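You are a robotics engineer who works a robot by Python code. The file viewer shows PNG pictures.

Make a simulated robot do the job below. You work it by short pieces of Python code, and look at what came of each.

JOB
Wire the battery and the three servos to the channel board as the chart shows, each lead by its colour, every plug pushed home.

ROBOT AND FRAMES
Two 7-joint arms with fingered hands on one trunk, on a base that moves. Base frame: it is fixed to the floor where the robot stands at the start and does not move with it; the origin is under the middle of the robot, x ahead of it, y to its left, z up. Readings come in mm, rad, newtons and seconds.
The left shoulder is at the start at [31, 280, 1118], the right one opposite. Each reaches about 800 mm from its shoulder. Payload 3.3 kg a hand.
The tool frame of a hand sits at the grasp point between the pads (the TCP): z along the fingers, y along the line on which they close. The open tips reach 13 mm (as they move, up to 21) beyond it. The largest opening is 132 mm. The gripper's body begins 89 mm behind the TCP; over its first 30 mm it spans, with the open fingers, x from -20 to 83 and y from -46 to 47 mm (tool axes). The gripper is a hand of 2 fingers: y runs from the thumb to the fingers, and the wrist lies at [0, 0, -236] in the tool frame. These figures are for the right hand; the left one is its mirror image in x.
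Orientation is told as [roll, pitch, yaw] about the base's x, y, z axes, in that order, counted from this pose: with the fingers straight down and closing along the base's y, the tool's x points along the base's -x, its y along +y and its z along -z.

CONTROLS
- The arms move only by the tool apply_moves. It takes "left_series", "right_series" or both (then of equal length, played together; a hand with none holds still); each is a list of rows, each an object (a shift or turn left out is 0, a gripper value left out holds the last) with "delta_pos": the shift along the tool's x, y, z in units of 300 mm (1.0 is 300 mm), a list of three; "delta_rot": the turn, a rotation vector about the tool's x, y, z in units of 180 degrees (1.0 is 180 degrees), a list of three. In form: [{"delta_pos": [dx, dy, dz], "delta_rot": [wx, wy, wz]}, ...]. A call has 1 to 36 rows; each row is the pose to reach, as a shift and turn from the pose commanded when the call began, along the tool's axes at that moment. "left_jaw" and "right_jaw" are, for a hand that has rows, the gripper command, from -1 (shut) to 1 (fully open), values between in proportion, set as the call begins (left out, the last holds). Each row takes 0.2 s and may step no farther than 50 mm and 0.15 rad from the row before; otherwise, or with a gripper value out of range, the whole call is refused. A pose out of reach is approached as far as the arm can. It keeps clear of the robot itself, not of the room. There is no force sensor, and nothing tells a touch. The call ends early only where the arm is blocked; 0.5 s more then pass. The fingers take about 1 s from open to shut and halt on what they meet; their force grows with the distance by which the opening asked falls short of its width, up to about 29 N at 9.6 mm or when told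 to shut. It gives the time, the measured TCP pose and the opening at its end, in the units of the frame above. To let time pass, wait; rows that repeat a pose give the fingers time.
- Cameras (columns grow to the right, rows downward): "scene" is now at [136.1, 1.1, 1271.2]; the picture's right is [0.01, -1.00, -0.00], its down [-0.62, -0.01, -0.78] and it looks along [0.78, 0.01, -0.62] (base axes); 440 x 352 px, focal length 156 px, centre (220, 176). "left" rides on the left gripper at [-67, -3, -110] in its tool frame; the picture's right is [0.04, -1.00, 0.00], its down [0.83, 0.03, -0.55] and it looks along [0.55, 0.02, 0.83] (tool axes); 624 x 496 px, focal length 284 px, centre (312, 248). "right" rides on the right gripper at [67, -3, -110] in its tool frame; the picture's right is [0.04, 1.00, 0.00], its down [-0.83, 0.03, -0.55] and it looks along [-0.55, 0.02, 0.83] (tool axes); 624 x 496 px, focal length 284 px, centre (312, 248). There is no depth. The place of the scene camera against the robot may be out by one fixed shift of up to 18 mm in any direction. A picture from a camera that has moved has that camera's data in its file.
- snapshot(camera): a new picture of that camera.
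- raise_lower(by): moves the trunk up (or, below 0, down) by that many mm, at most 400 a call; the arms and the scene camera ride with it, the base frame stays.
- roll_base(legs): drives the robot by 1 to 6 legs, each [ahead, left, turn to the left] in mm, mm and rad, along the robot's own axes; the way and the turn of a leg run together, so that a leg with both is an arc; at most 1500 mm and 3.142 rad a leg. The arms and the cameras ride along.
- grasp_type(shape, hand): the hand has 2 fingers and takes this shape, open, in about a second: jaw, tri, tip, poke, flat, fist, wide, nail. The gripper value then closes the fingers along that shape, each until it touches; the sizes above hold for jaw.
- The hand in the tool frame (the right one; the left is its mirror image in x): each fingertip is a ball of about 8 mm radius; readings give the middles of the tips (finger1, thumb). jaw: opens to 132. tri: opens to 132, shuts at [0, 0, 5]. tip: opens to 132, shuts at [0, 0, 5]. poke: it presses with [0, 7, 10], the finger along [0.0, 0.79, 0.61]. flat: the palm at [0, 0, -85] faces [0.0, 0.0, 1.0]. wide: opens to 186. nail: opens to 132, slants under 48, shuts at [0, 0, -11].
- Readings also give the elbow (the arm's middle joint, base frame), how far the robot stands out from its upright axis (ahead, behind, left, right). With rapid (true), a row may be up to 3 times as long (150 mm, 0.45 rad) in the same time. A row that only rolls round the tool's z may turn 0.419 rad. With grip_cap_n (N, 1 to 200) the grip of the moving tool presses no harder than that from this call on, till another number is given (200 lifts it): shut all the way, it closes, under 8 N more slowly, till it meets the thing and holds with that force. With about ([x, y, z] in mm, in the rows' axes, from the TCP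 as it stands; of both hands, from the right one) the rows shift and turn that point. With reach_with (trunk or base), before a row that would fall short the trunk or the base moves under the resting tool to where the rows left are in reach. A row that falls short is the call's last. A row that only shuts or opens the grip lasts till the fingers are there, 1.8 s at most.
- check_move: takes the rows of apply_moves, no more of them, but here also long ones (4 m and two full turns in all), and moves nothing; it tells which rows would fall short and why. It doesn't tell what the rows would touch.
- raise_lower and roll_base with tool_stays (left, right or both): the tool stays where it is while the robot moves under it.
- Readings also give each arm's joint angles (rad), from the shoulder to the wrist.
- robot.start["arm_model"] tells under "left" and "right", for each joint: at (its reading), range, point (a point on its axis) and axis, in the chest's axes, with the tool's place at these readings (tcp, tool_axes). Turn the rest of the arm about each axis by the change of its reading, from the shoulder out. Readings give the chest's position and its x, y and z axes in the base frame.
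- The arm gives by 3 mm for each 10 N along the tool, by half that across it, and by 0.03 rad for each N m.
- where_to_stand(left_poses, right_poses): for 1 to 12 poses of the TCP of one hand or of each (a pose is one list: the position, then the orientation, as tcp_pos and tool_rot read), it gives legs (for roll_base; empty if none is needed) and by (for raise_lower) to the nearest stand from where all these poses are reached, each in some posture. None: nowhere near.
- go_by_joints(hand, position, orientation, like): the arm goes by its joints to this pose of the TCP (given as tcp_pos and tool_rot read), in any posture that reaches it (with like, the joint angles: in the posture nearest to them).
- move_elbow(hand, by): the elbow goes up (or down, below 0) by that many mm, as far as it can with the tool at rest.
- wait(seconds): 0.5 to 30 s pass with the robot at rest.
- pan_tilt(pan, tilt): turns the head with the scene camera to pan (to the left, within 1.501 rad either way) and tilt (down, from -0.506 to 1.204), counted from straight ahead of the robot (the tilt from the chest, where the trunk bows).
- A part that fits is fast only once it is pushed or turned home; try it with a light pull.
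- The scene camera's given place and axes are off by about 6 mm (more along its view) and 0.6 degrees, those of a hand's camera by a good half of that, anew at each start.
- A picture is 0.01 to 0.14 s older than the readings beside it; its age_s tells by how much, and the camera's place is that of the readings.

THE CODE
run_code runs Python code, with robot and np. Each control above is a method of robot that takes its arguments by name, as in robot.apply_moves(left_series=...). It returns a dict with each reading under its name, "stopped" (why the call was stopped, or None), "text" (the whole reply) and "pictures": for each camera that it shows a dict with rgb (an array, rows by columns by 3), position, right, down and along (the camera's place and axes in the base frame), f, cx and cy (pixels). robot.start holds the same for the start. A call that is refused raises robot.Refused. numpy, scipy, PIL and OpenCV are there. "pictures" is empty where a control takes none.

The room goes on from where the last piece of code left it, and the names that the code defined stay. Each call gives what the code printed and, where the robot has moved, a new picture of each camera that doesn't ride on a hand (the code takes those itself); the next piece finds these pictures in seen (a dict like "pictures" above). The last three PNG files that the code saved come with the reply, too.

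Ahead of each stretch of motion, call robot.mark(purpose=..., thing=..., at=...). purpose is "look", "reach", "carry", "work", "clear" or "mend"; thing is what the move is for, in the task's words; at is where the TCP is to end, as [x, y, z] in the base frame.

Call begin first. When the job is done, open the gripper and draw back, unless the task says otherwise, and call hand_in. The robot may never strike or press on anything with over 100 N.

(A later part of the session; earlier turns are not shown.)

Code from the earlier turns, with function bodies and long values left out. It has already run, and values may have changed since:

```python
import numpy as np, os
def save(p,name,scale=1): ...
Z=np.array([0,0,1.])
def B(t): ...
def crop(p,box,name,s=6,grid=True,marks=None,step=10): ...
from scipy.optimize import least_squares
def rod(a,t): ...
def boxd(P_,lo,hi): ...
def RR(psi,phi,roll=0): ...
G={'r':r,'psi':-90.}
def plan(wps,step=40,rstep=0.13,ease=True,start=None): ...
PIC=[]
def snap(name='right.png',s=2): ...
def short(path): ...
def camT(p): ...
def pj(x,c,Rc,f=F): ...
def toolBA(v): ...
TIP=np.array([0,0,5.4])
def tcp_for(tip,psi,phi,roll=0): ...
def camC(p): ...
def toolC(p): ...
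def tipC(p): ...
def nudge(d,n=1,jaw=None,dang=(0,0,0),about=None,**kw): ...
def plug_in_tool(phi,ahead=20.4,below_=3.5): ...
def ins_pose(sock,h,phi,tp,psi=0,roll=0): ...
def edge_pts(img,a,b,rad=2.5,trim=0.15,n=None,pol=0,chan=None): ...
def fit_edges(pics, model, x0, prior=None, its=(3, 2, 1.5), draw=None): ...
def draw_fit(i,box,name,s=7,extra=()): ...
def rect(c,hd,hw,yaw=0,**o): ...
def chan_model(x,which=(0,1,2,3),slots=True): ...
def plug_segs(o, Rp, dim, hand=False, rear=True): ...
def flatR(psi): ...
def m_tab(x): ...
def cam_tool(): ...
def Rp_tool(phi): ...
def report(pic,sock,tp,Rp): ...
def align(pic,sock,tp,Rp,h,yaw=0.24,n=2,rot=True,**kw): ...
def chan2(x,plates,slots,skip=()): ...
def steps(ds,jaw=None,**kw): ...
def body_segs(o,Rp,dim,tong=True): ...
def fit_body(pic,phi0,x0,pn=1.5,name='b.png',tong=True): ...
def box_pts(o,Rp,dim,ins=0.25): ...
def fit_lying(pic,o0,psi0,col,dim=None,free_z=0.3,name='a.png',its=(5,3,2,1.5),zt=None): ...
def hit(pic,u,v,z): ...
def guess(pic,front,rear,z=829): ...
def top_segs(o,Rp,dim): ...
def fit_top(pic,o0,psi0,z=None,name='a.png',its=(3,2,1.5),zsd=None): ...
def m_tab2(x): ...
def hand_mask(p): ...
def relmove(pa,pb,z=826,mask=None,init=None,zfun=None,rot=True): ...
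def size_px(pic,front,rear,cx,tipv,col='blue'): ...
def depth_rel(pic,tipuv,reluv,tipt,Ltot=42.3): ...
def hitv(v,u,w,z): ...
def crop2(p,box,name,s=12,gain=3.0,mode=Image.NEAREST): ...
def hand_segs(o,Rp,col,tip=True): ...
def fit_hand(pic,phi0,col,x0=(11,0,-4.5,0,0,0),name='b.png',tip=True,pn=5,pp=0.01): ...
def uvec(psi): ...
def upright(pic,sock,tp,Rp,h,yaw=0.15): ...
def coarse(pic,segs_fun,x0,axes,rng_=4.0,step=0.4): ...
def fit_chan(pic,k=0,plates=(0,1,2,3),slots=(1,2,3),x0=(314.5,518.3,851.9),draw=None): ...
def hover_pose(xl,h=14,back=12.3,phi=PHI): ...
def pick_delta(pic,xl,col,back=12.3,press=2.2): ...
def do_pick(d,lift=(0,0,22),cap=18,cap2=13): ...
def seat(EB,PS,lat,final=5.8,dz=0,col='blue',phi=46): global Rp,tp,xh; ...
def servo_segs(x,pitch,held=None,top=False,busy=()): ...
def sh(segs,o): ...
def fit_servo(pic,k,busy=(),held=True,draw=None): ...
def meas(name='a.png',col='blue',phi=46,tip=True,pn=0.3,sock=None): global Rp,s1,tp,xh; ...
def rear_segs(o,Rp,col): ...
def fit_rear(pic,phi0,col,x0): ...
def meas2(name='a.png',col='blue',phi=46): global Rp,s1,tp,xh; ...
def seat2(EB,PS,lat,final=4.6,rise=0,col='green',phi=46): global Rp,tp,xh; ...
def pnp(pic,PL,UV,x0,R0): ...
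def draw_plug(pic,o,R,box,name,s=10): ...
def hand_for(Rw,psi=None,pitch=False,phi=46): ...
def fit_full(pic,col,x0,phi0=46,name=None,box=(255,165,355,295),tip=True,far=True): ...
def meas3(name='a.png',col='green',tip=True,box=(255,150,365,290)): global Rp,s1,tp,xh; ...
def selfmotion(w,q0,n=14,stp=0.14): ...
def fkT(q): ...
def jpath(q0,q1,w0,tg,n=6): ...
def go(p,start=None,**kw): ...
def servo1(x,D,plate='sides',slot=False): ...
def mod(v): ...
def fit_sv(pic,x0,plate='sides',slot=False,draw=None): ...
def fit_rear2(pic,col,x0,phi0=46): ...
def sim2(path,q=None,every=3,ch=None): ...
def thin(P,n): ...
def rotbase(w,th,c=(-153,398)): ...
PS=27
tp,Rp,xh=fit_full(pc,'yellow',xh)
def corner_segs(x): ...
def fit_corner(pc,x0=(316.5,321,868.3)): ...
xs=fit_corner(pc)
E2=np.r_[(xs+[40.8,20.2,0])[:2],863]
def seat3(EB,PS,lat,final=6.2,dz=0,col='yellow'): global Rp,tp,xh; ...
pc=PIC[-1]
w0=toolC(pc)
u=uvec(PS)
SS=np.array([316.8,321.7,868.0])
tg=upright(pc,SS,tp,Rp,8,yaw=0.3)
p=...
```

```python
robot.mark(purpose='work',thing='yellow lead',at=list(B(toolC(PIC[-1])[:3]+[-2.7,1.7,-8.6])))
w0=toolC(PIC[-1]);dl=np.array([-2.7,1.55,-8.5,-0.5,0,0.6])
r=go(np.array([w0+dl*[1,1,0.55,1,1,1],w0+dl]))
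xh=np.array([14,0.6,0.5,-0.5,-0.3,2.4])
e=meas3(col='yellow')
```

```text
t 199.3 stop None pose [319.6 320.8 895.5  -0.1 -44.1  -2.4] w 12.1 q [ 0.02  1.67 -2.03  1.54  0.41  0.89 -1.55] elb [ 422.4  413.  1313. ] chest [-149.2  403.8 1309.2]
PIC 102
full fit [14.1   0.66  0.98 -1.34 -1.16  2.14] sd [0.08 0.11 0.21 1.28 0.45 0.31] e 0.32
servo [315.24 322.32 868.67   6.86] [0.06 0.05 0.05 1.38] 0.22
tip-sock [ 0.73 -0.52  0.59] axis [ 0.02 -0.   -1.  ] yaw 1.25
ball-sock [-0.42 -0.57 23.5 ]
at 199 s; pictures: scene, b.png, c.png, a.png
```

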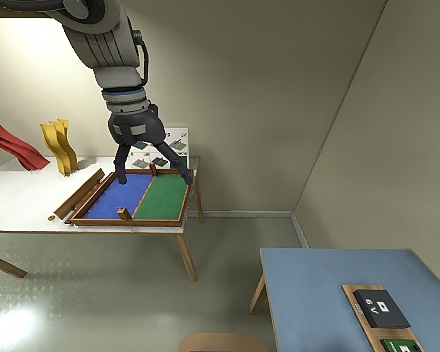

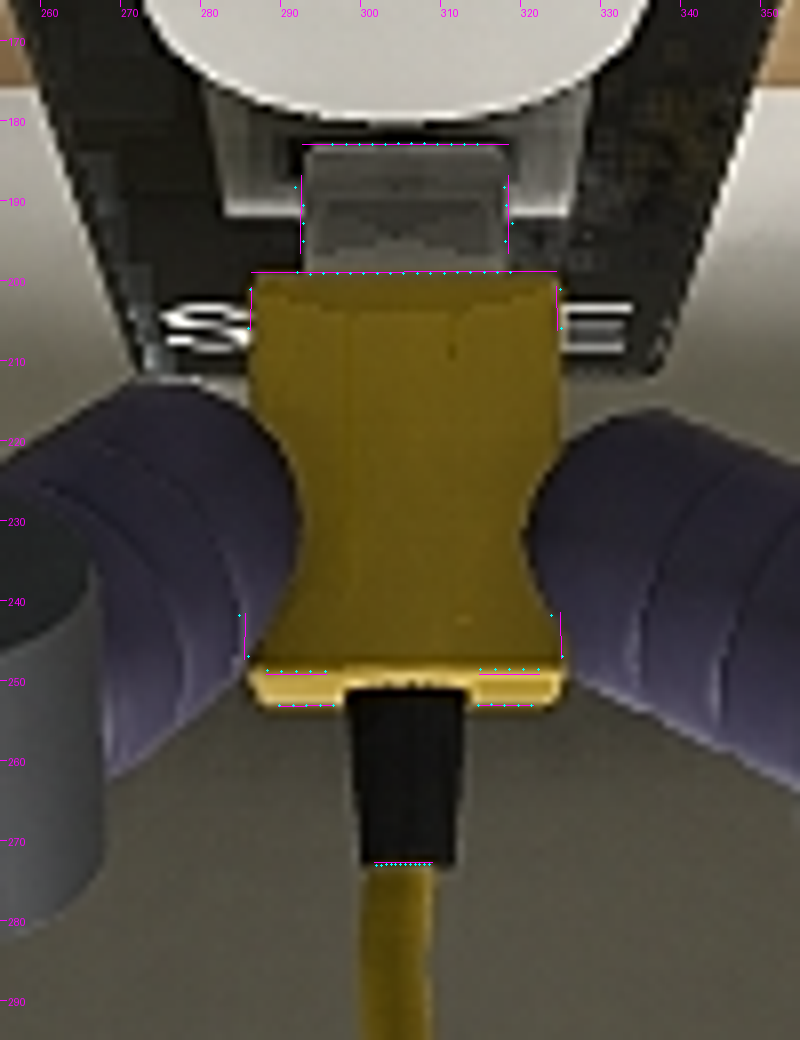

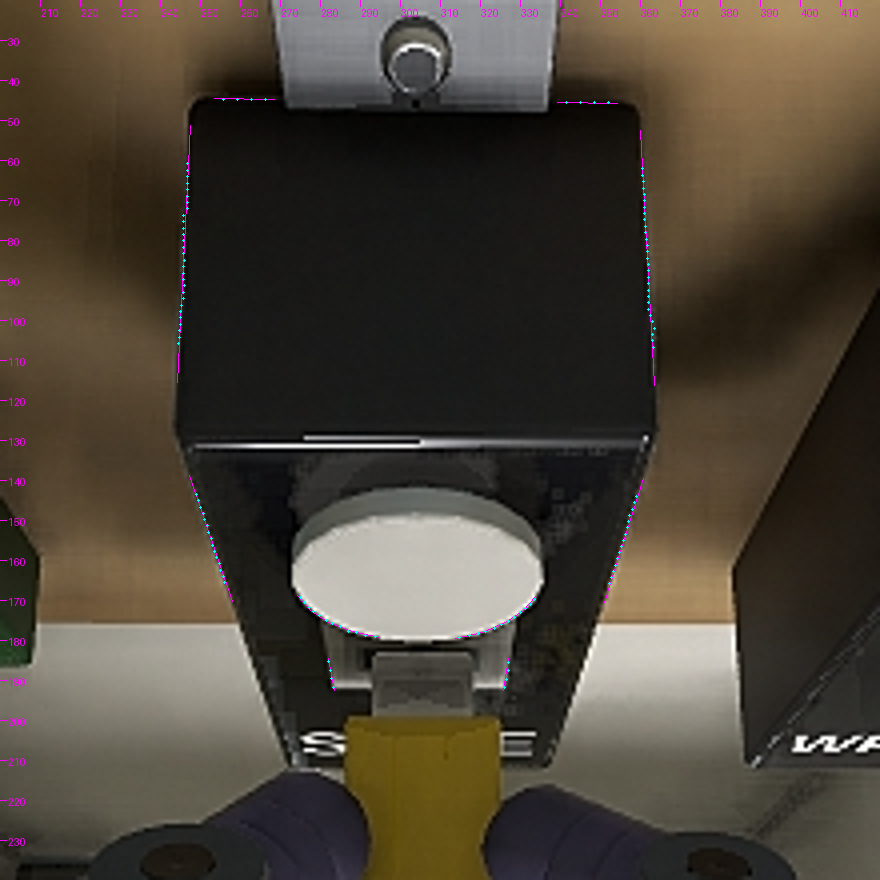

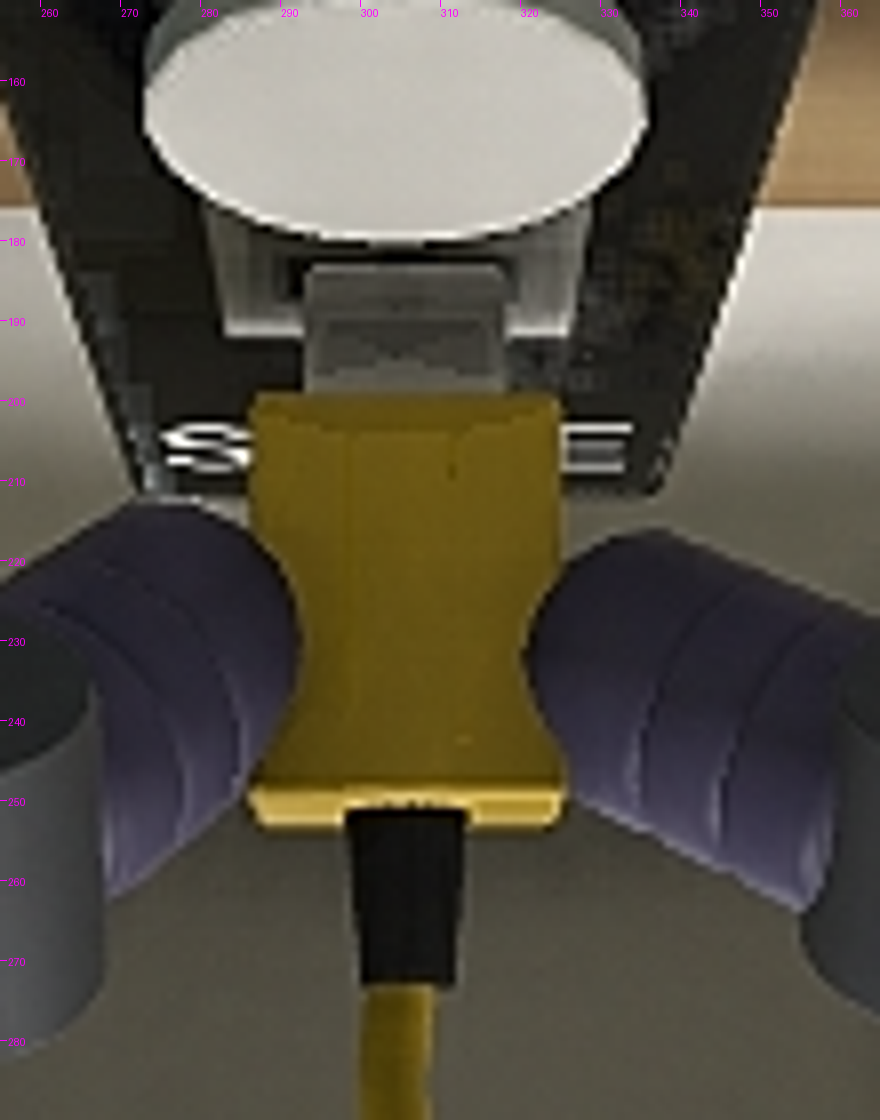

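```python
robot.mark(purpose='work',thing='yellow lead',at=list(B(toolC(PIC[-1])[:3]+[0,0.4,-5])))
r=steps([[-0.4,0.4,-0.3],[-0.45,0.4,-2.8],[-0.5,0.35,-5.6]])
G['sock']=lambda p:fit_sv(p,SS)
xh=np.array([13.0,0.6,0.6,0,0,2.2])
e=meas2('a.png',col='yellow')
```

```text
t 200.4 stop None pose [319.8 321.9 891.2  -0.1 -43.8  -2.6] w 13.0 q [ 0.03  1.65 -2.03  1.53  0.41  0.89 -1.54] elb [ 419.8  413.5 1309. ] chest [-149.   404.  1310.4]
PIC 103
rear fit [12.69  0.26  0.6  -0.    0.    2.41] e 0.25
servo [315.07 322.98 867.7    7.13] [0.06 0.05 0.04 1.44] 0.21
tip-sock [-0.4   0.24 -2.84] axis [ 0. -0. -1.] yaw -0.16
ball-sock [-1.    0.55 18.65]
at 200 s; pictures: scene, a.png
```

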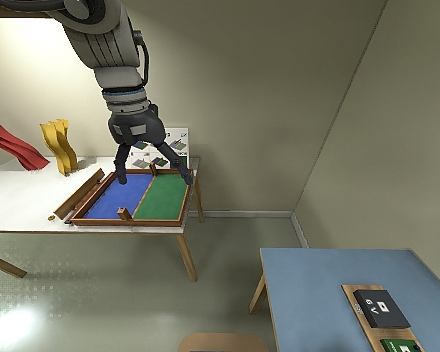

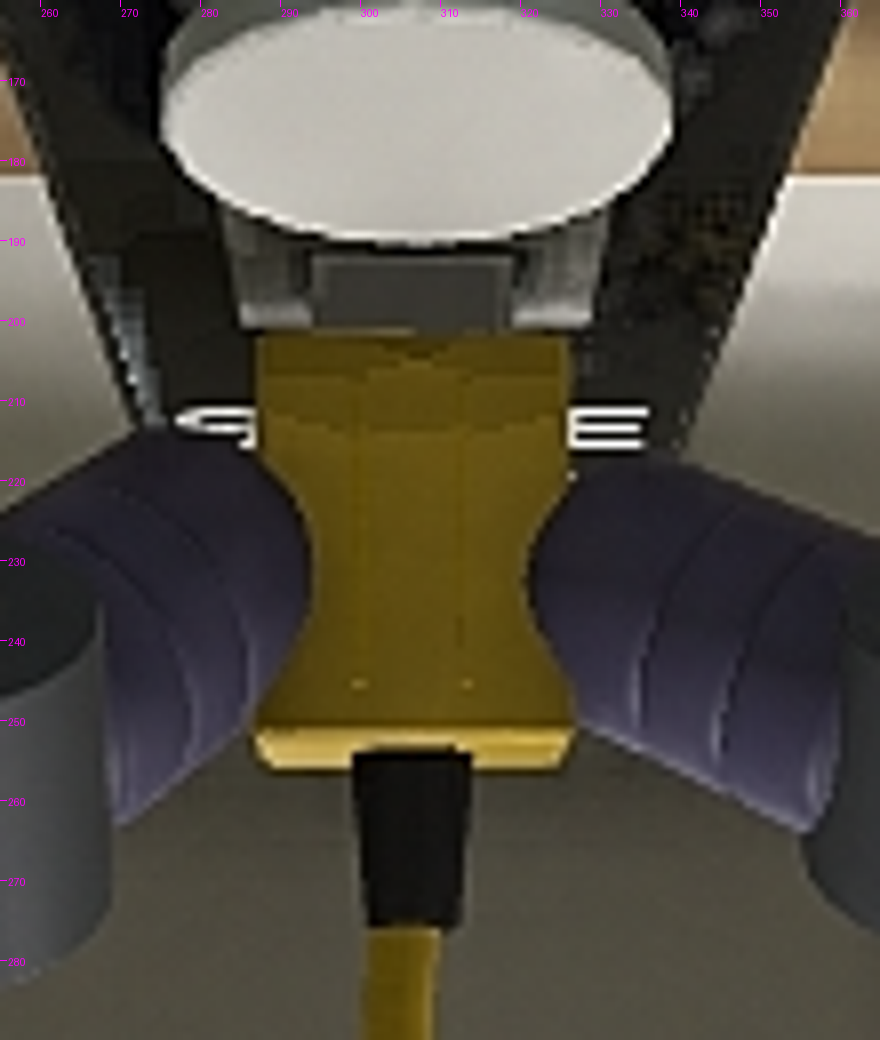

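```python
robot.mark(purpose='work',thing='yellow lead',at=list(B(toolC(PIC[-1])[:3]+[0,0,-7])))
r=steps([[0.1,-0.1,-2.8],[0.1,-0.15,-5.6],[0,-0.2,-8.4],[-0.1,-0.2,-10.8]],jaw=0,grip_cap_n=17)
xh[0]=11.4
e=meas2('a.png',col='yellow')
```

```text
t 201.5 stop None pose [318.4 322.8 885.   -0.  -44.   -2.7] w 13.9 q [ 0.03  1.62 -2.04  1.5   0.43  0.89 -1.52] elb [ 419.4  413.9 1299.1] chest [-148.7  403.1 1310.5]
PIC 104
rear fit [11.43 -0.11  0.6  -0.    0.    2.84] e 0.32
servo [315.83 321.65 867.69   5.63] [0.06 0.05 0.04 1.42] 0.17
tip-sock [-0.1   0.05 -8.57] axis [ 0.  0. -1.] yaw -0.24
ball-sock [-0.71  0.66 11.64]
at 201 s; pictures: scene, a.png
```

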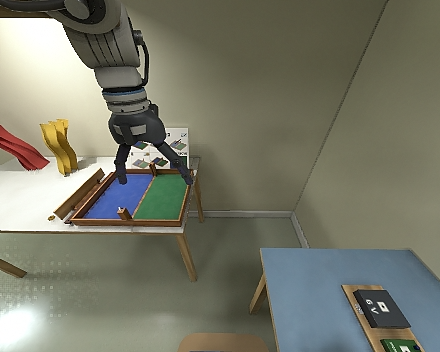

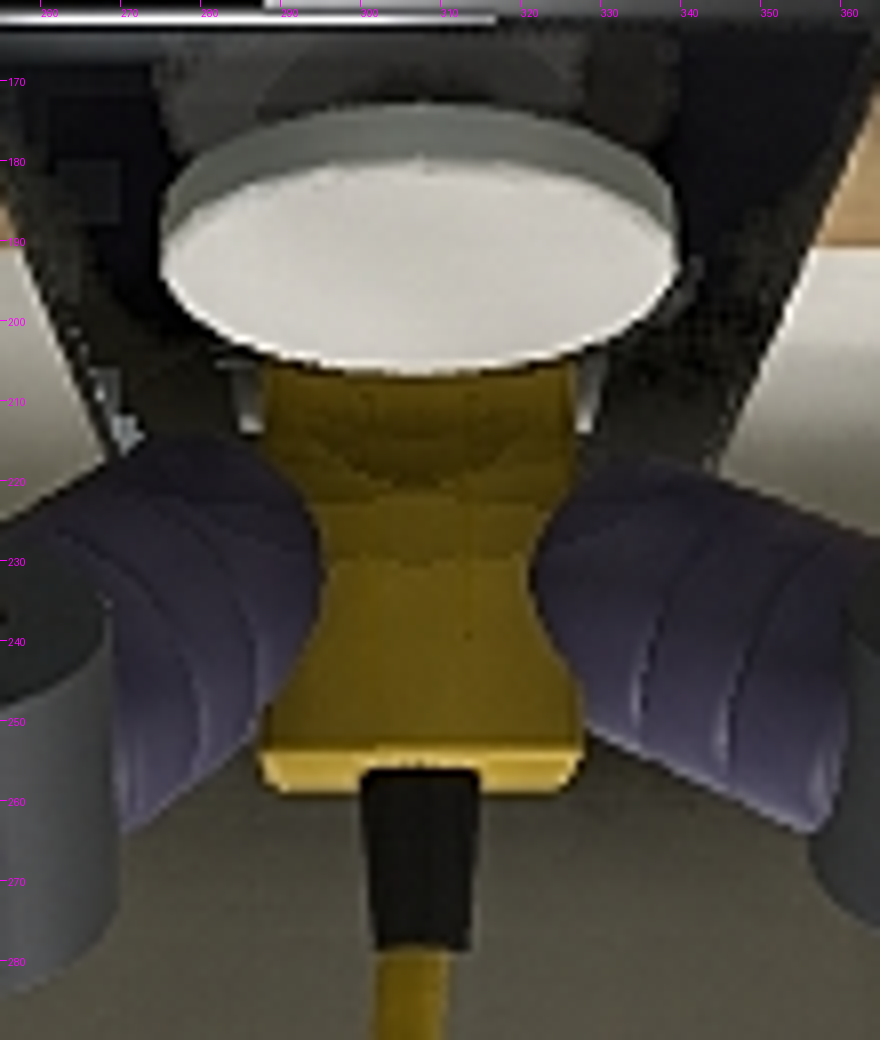

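```python
r=steps([[0.2,0,3.5],[0.3,0,6.4]])
xh[0]=13.0
e=meas2('a.png',col='yellow')
save(PIC[-1],'b.png',2)
```

```text
t 202.1 stop None pose [319.9 322.1 884.9  -0.1 -43.6  -2.6] w 13.5 q [ 0.03  1.64 -2.02  1.52  0.41  0.88 -1.54] elb [ 419.3  411.  1303.6] chest [-149.2  403.6 1308.4]
PIC 105
rear fit [12.73 -0.21  0.6  -0.    0.    1.97] e 0.3
servo [314.98 322.13 867.49   8.88] [0.06 0.05 0.04 1.57] 0.18
tip-sock [ 0.26 -0.19 -8.58] axis [ 0.01 -0.01 -1.  ] yaw 0.03
ball-sock [-0.46  0.69 12.92]
at 202 s; pictures: scene, a.png, b.png
```

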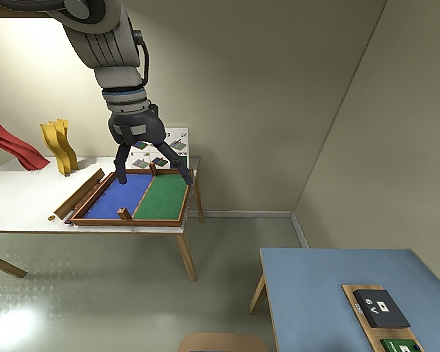

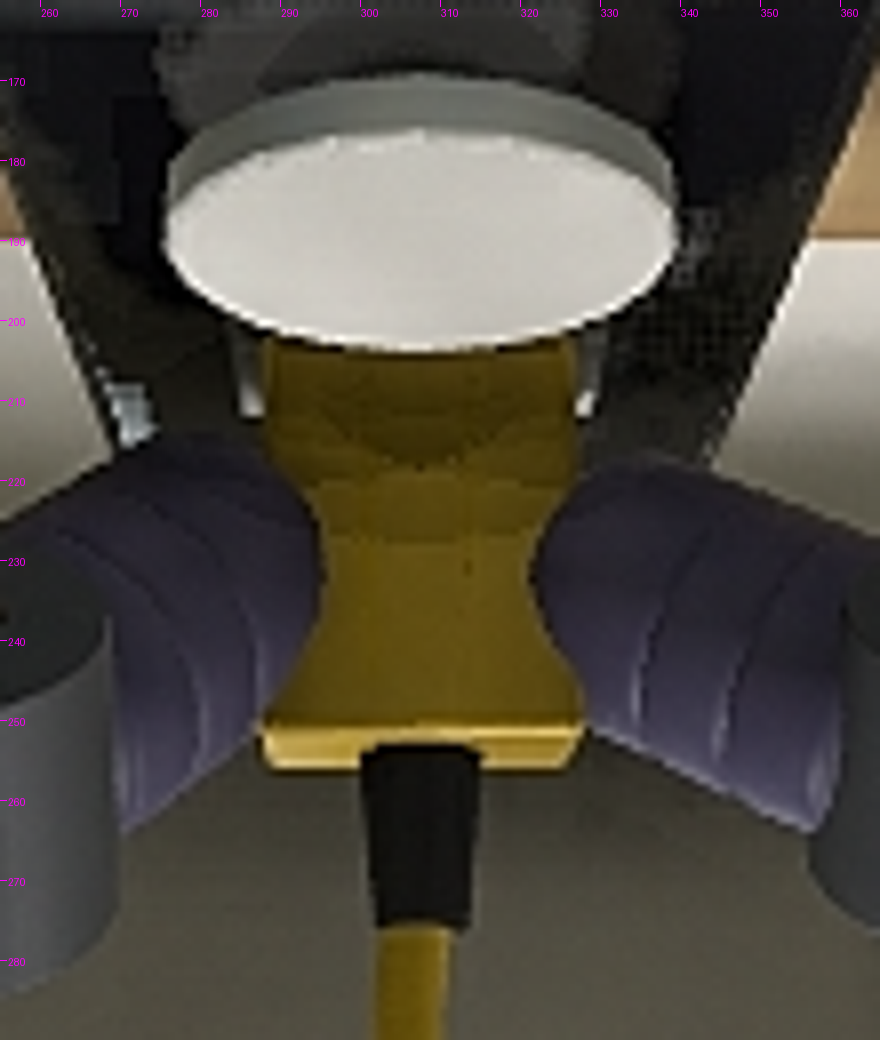

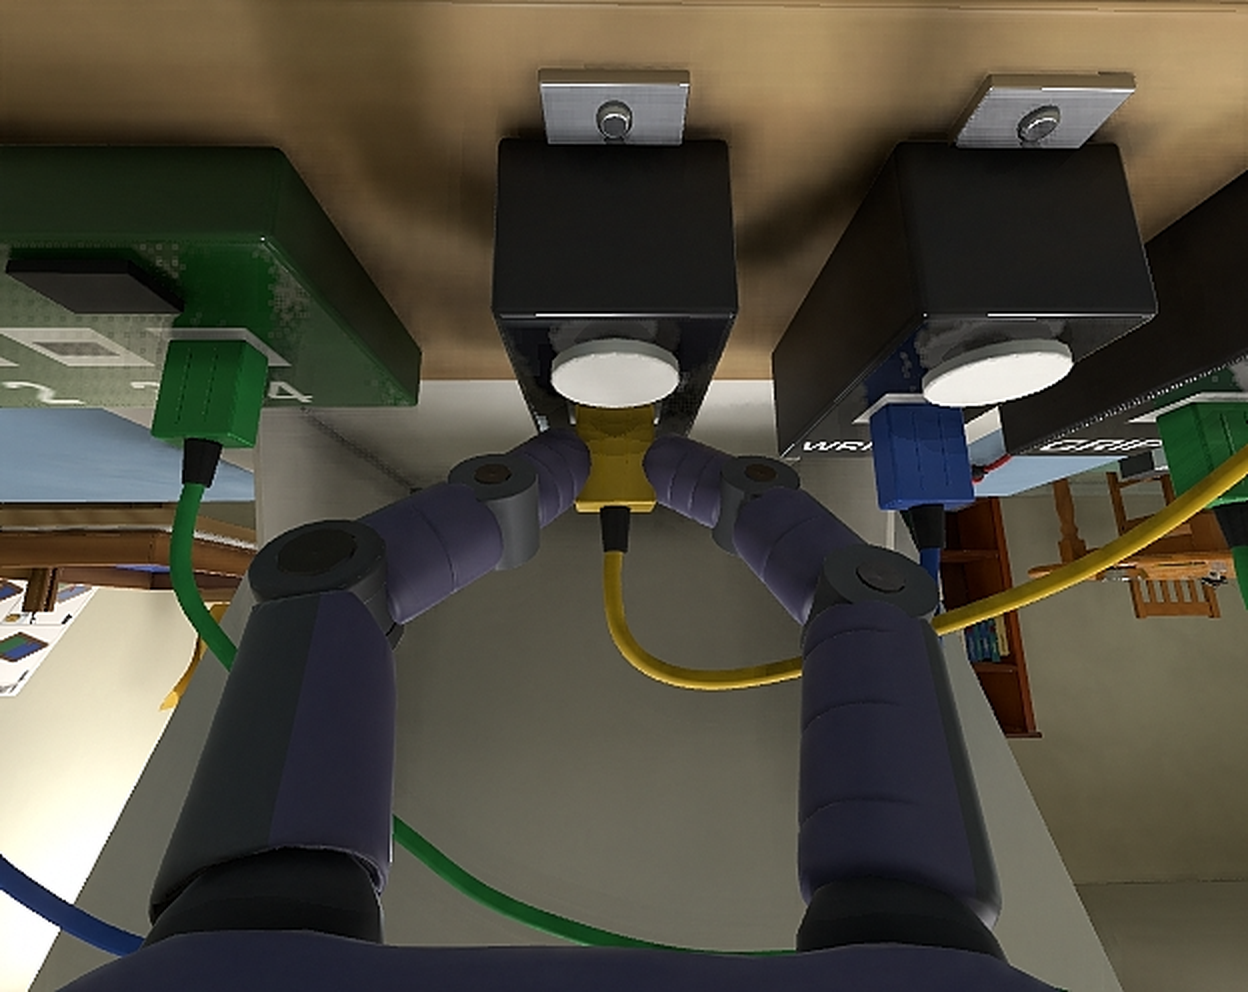

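```python
w0=toolC(PIC[-1])
p1=np.array([w0,w0+[12,0,10,0,0,0],w0+[44,3,34,0,2,1]])
robot.mark(purpose='clear',thing='yellow lead',at=list(B(p1[-1][:3])))
r=go(p1,jaw=28,grip_cap_n=18)
pc=snap(None);crop(pc,(235,130,385,290),'a.png',6)
p=plan([[415,315,950,-10,-22,0],[460,230,948,-32,12,0],[482,150,900,-48,40,0]],start=toolC(pc),rstep=0.14);print(len(p));sim2(p,every=0)
robot.mark(purpose='reach',thing='yellow lead',at=list(B(np.array([520,105,835]))))
r=go(p,jaw=26)
pc=snap('b.png')
```

```text
t 203.8 stop None pose [363.2 328.3 918.   -0.  -41.9  -1.4] w 27.4 q [ 0.03  1.72 -2.06  1.44  0.52  0.99 -1.47] elb [ 422.5  410.3 1326. ] chest [-149.   404.  1308.5]
PIC 106
13
worst margin 0.37 clear (32, 'wall', 0)
t 206.7 stop None pose [483.8 148.4 903.2 -48.1  40.2  -0. ] w 25.7 q [ 0.1   1.66 -2.28  1.89  0.09 -0.7  -0.68] elb [ 421.7  404.8 1307.6] chest [-147.7  403.7 1307.2]
PIC 107
at 207 s; pictures: scene, a.png, b.png
```

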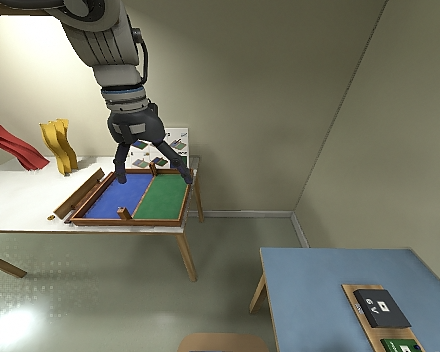

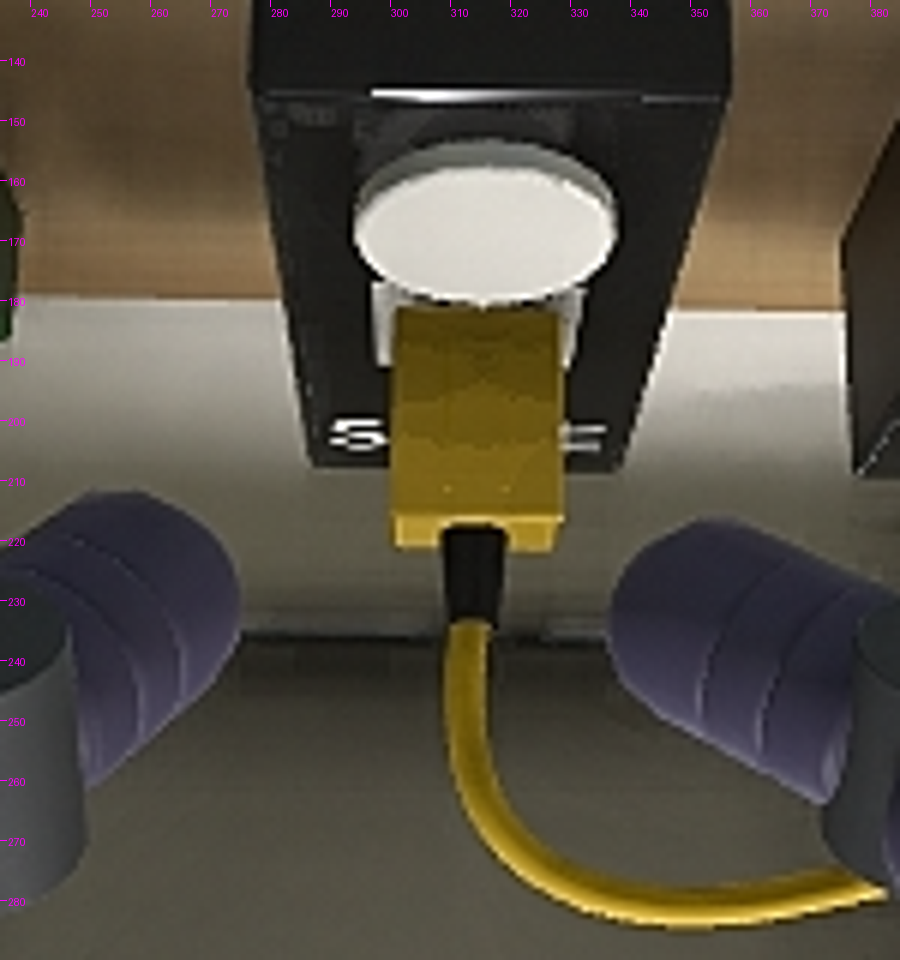

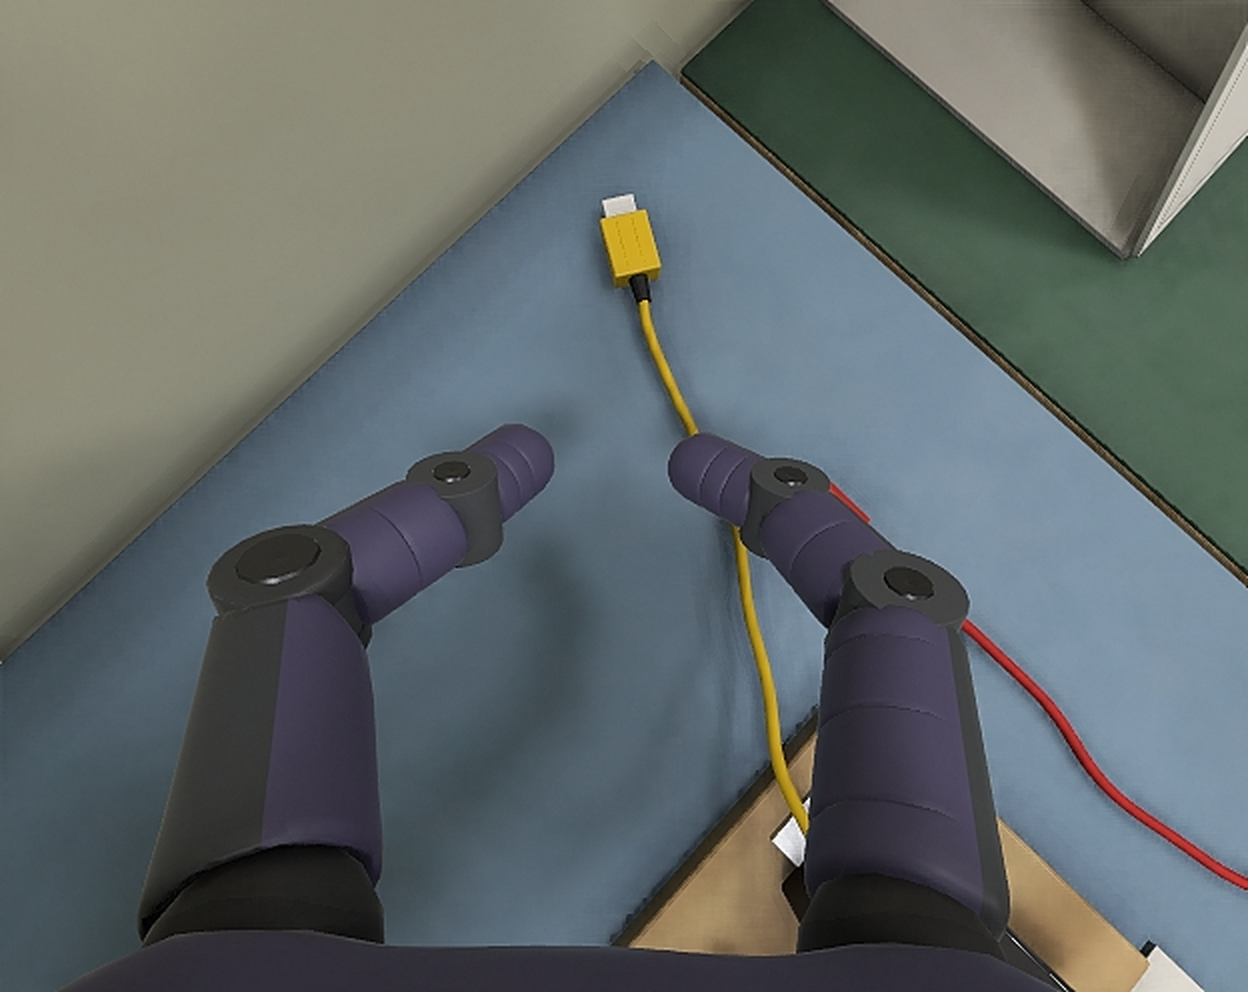

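```python
pc=PIC[-1]
a,ps=guess(pc,(312,106.5),(319,136));print(a,ps)
xl=fit_top(pc,a,ps,its=(4,3,2,1.5),name='c.png')
crop(PIC[102],(310,200,490,340),'a.png',8)
print(cam_tool(),PIC[102]['r']['right_fingertips'])
```

```text
[557.61  64.88 829.  ] -33.34220447168116
top [557.4   65.65 824.5  -31.54] sd [0.07 0.07 0.35] e 0.24
(array([  66.37,    0.6 , -108.6 ]), array([[ 0.04, -0.83, -0.55],
       [ 1.  ,  0.04,  0.02],
       [ 0.01, -0.55,  0.83]])) [[0.7, 13.4, 4.6], [0.5, -12.7, 4.9]]
at 207 s; pictures: c.png, a.png
```

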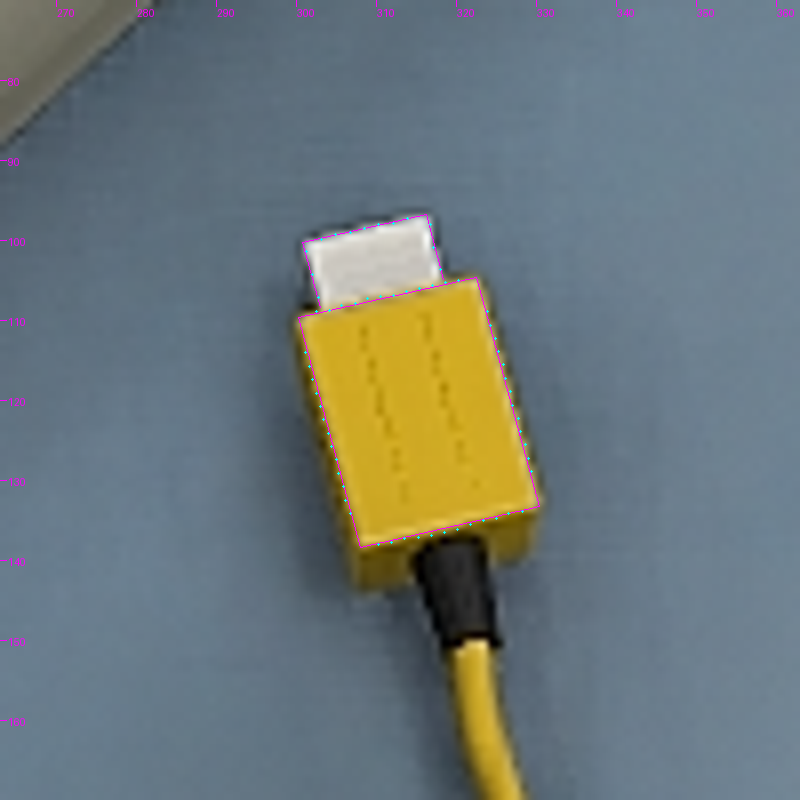

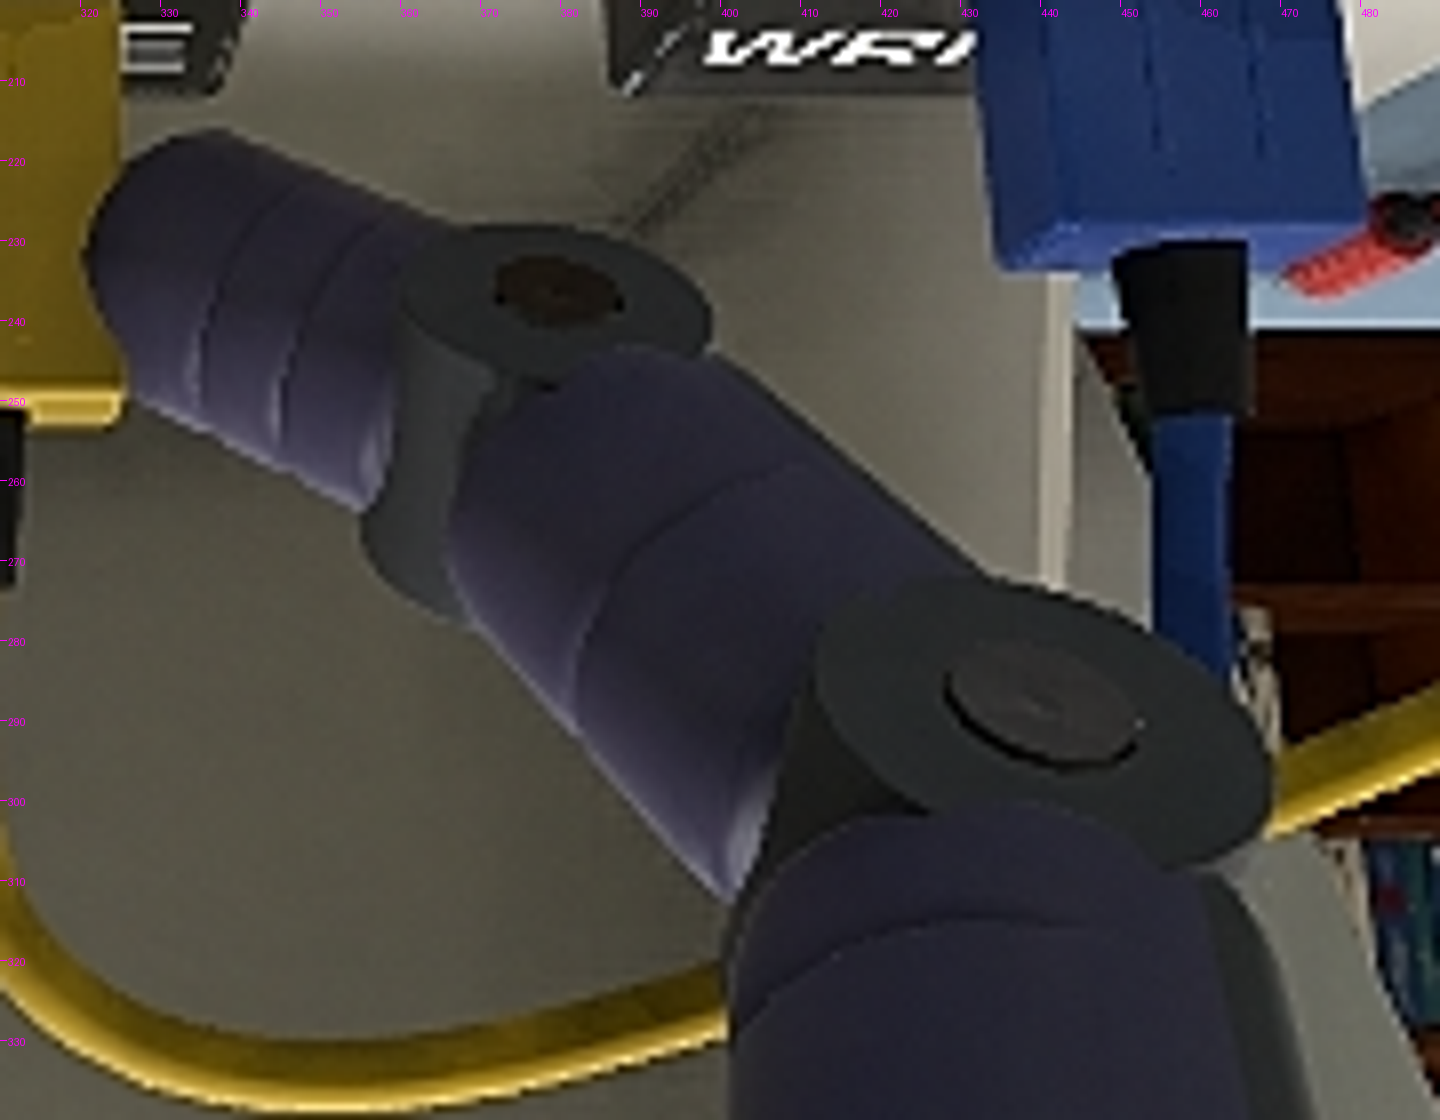

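```python
ct=cam_tool()
sol=least_squares(lambda v:np.r_[pj(np.array([v[2],v[0],v[1]]),*ct)-[379.5,237.6],pj(np.array([-v[2],v[0],v[1]]),*ct)-[374,267]],[30,-10,8]);print(sol.x,sol.fun)
Hy,Hz,Hh=sol.x;dep=(np.array([Hh,Hy,Hz])-ct[0])@ct[1][:,2];print('hub r',19.3*dep/284/1.03)
sol2=least_squares(lambda v:pj(np.array([Hh+1,v[0],v[1]]),*ct)-[440.5,290],[45,-35]);print(sol2.x);Py,Pz=sol2.x
print('ball px',pj(np.array([0,13.4,4.6]),*ct),'r px',8*284/((np.array([0,13.4,4.6])-ct[0])@ct[1][:,2]))
def nb_clear(ballz,phi=-44,ty=14.3,tz=4.8,dd=0):
    R=RR(0,phi);tcp=np.array([dd,0,ballz])-R@TIP;dy=ty-13.4
    pts=[np.array([0,ty,tz])+(np.array([0,Hy+dy*0.9,Hz])-[0,ty,tz])*f for f in np.linspace(0,1,12)]+[np.array([0,Hy+dy*0.9,Hz])+(np.array([0,Py+dy*0.6,Pz])-[0,Hy+dy*0.9,Hz])*f for f in np.linspace(0,1,8)]
    rad=np.r_[np.full(12,8.),np.full(8,8.5)];X=np.array([tcp+R@p_ for p_ in pts])
    db=boxd(X,[-5,-42.25,0],[5,-24.85,23.4])-rad
    rr=np.hypot(X[:,0],X[:,1]+33.55);dr=np.hypot(np.maximum(rr-3.2,0),np.maximum(X[:,2]-33.5,0))-rad
    dc=rr-2-rad
    return round(db.min(),1),round(dr.min(),1),round(dc.min(),1)
for phi_ in (-30,-44,-55,-65):
    print(phi_,[(z,nb_clear(z,phi_)) for z in (12,16,19,22,25,28)])
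print('relief pinch',[(z,nb_clear(z,-44,ty=9.8)) for z in (27,30,33)])
```

```text
[30.25 -9.57  7.49] [ 0.25  0.05 -0.27 -0.06]
hub r 7.630210126259078
[ 42.91 -41.64]
ball px [334.78 234.07] r px 17.307872999053817
-30 [(12, (np.float64(-8.0), np.float64(-3.8), np.float64(-2.6))), (16, (np.float64(-7.0), np.float64(-3.8), np.float64(-2.6))), (19, (np.float64(-4.8), np.float64(-3.8), np.float64(-2.6))), (22, (np.float64(-2.4), np.float64(-3.6), np.float64(-2.6))), (25, (np.float64(-0.0), np.float64(-2.4), np.float64(-2.6))), (28, (np.float64(2.4), np.float64(-0.9), np.float64(-2.6)))]
-44 [(12, (np.float64(-6.3), np.float64(-1.0), np.float64(0.2))), (16, (np.float64(-6.3), np.float64(-1.0), np.float64(0.2))), (19, (np.float64(-5.7), np.float64(-1.0), np.float64(0.2))), (22, (np.float64(-3.3), np.float64(-1.0), np.float64(0.2))), (25, (np.float64(-0.7), np.float64(-1.0), np.float64(0.2))), (28, (np.float64(1.9), np.float64(-0.4), np.float64(0.2)))]
-55 [(12, (np.float64(-5.6), np.float64(0.3), np.float64(1.5))), (16, (np.float64(-5.6), np.float64(0.3), np.float64(1.5))), (19, (np.float64(-5.6), np.float64(0.3), np.float64(1.5))), (22, (np.float64(-3.9), np.float64(0.3), np.float64(1.5))), (25, (np.float64(-1.5), np.float64(0.3), np.float64(1.5))), (28, (np.float64(1.1), np.float64(0.3), np.float64(1.5)))]
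-65 [(12, (np.float64(-5.0), np.float64(1.1), np.float64(2.3))), (16, (np.float64(-5.0), np.float64(1.1), np.float64(2.3))), (19, (np.float64(-5.0), np.float64(1.1), np.float64(2.3))), (22, (np.float64(-4.3), np.float64(1.1), np.float64(2.3))), (25, (np.float64(-2.3), np.float64(1.1), np.float64(2.3))), (28, (np.float64(0.3), np.float64(1.1), np.float64(2.3)))]
relief pinch [(27, (np.float64(3.2), np.float64(1.5), np.float64(1.8))), (30, (np.float64(5.8), np.float64(3.1), np.float64(1.8))), (33, (np.float64(8.4), np.float64(4.8), np.float64(1.8)))]
at 207 s; pictures: none, as the robot has not moved
```

```python
hp=hover_pose(xl,h=14,back=19,phi=46);print(hp)
p=plan([hp],start=toolC(PIC[-1]),step=32);sim2(p)
robot.mark(purpose='reach',thing='yellow lead',at=list(B(hp[:3]-[0,0,14])))
r=go(p)
pc=snap('b.png')
xl2=fit_top(pc,xl[:3],xl[3],its=(8,4,2,1.5))
d=pick_delta(pc,xl2,'yellow',back=19.2,press=2.8);print(d)
```

```text
[537.9   77.62 847.05 -31.54  46.     0.  ]
0 [499. 128. 886. -43.  42.   0.] [-0.06  1.52 -2.22  1.78  0.17 -0.75 -0.68] err 0.001 mg 0.35 board (76, 14)
3 [538.  78. 847. -32.  46.   0.] [-0.5   1.23 -1.93  1.36  0.28 -0.81 -0.73] err 0.0 mg 0.63 table (49, 17)
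worst margin 0.35 clear (49, 'table', 3)
t 208.1 stop None pose [538.9  76.6 847.  -31.9  46.    0.2] w 25.7 q [-0.36  1.2  -2.14  1.34  0.27 -0.81 -0.62] elb [ 390.3  361.5 1194. ] chest [-149.1  403.9 1309.3]
PIC 108
top [558.05  65.12 824.5  -31.61] sd [0.04 0.05 0.26] e 0.45
hand fit [ 19.82   0.25 -17.88  -0.     0.     0.45] sd [0.09 0.07 0.27] e 0.26
by pose [ 20.12   0.27 -18.85]
[  0.79  -0.08 -16.76]
at 208 s; pictures: scene, b.png, a.png
```

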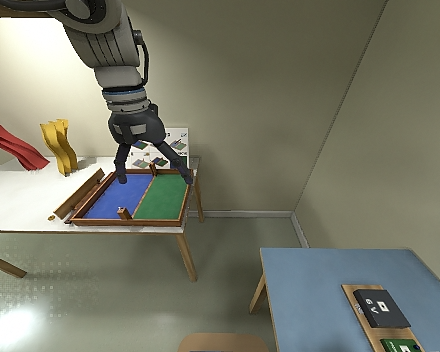

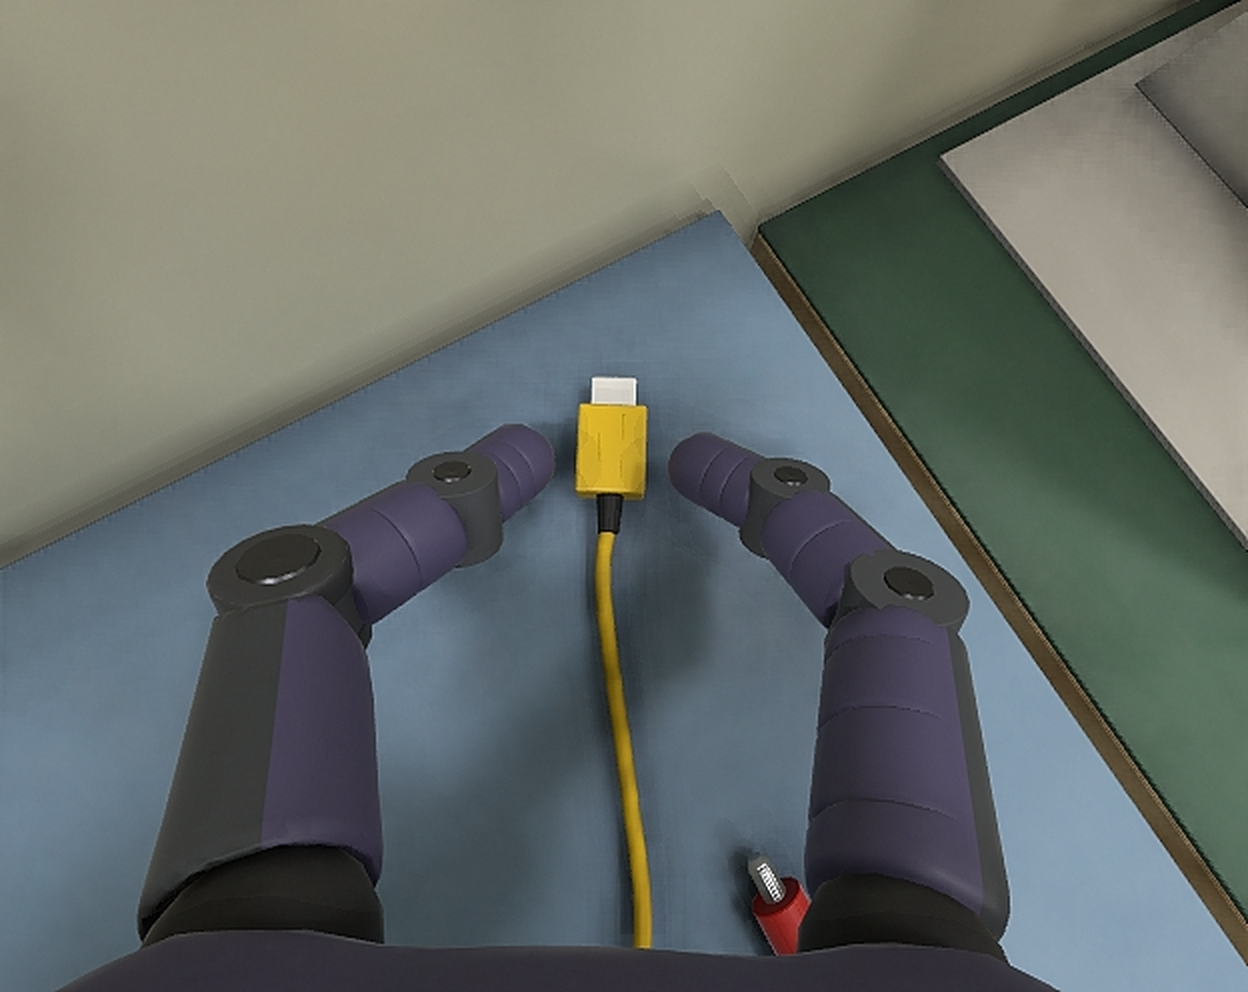

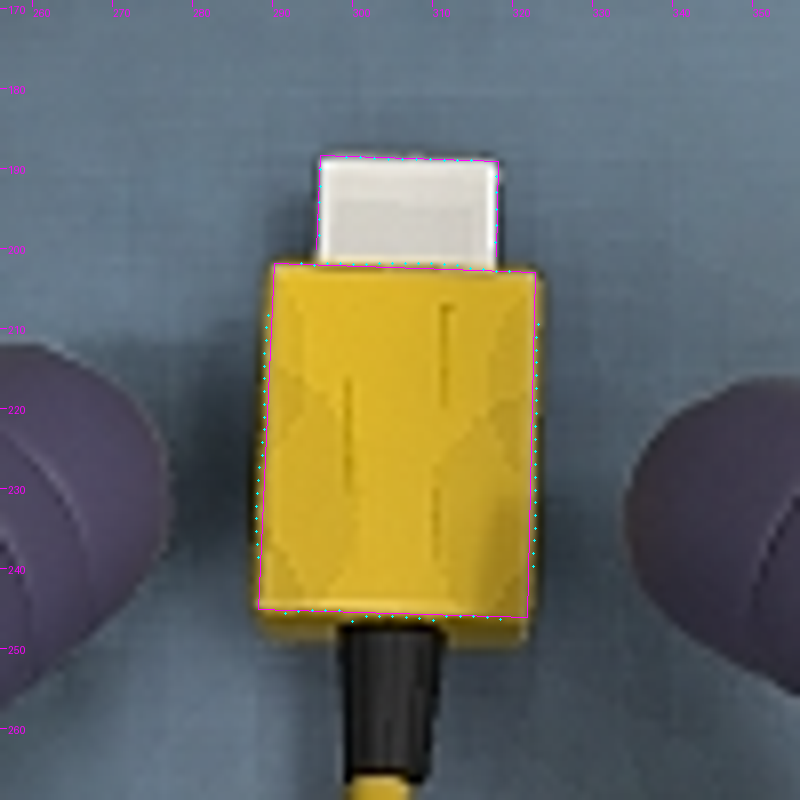

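```python
d=d+[0,0,-0.4]
robot.mark(purpose='reach',thing='yellow lead',at=list(B(toolC(PIC[-1])[:3]+d)))
r=do_pick(d)
if 10<r['right_width']<17.5:
    robot.mark(purpose='carry',thing='yellow lead',at=list(B(np.array([381,353,872]))))
    r=steps([[0,0,8],[-6,4,25]],grip_cap_n=12)
pc=snap(None)
tp,Rp,xh=fit_hand(pc,46,'yellow',x0=[18.5,0,-4,0,0,0],name=None)
tp,Rp,xh=fit_full(pc,'yellow',xh,name='b.png')
print(r['right_fingertips'])
E2=np.array([357.0,342.3,868]);PS=27
tg=tcp_for(E2+23*uvec(PS),PS,-44)
pb=plan([[505,135,895,-28,36],[455,250,920,-2,5],[403,345,900,24,-30],tg],start=toolC(pc),rstep=0.13,step=40);print(len(pb),short(pb));sim2(pb)
```

```text
t 209.1 stop None pose [540.9  77.1 833.8 -31.3  46.2   0.1] w 25.8 q [-0.37  1.15 -2.11  1.27  0.22 -0.79 -0.6 ] elb [ 386.6  356.6 1182. ] chest [-148.7  403.5 1307.9]
t 210.2 stop None pose [541.8  78.2 833.5 -31.2  46.2   0.2] w 13.0 q [-0.37  1.15 -2.11  1.28  0.23 -0.79 -0.6 ] elb [ 384.   362.5 1180.5] chest [-148.2  403.5 1307.8]
t 211.1 stop None pose [533.1  82.1 857.1 -31.4  46.2   0.1] w 11.9 q [-0.36  1.23 -2.15  1.41  0.3  -0.85 -0.67] elb [ 396.4  367.8 1200.7] chest [-148.2  403.5 1307.8]
PIC 109
hand fit [17.67  0.8  -3.8   0.   -0.    0.83] sd [0.07 0.06 0.2 ] e 0.43
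full fit [17.75  0.81 -3.96  0.49 -0.49  1.52] sd [0.1  0.1  0.24 1.5  0.42 0.46] e 0.4
[[0.2, 13.9, 4.8], [0.4, -16.0, 5.6]]
16 right hand would fall short: row 16 (row 16: the arm can't t ... (row 16: the arm can't take that pose from this posture; short by 5.0 mm and 0.035 rad; another posture of the arm reaches the last pose; with reach_w
0 [518. 110. 879. -30.  41.   0.] [-0.41  1.37 -2.11  1.6   0.55 -0.84 -0.94] err 0.001 mg 0.46 wall (78, 16)
3 [482. 187. 911. -19.  23.   0.] [-0.62  1.56 -2.03  1.81  1.04 -0.53 -1.43] err 0.0 mg 0.43 wall (76, 16)
6 [459. 242. 920.  -4.   8.   0.] [-0.55  1.7  -2.07  1.8   1.05 -0.14 -1.63] err 0.0 mg 0.41 wall (62, 16)
9 [434. 296. 916.  10.  -9.   0.] [-0.39  1.86 -1.91  1.77  0.68  0.27 -1.77] err 0.0 mg 0.66 wall (55, 16)
12 [408. 341. 903.  23. -26.   0.] [-0.32  1.87 -1.52  1.65  0.11  0.65 -1.96] err 0.0 mg 0.7 wall (44, 11)
15 [381. 354. 872.  27. -44.   0.] [-0.25  1.52 -1.02  1.17 -0.97  0.88 -2.57] err 0.0 mg 0.43 wall (23, 11)
worst margin 0.37 clear (23, 'wall', 15)
at 211 s; pictures: scene, b.png
```

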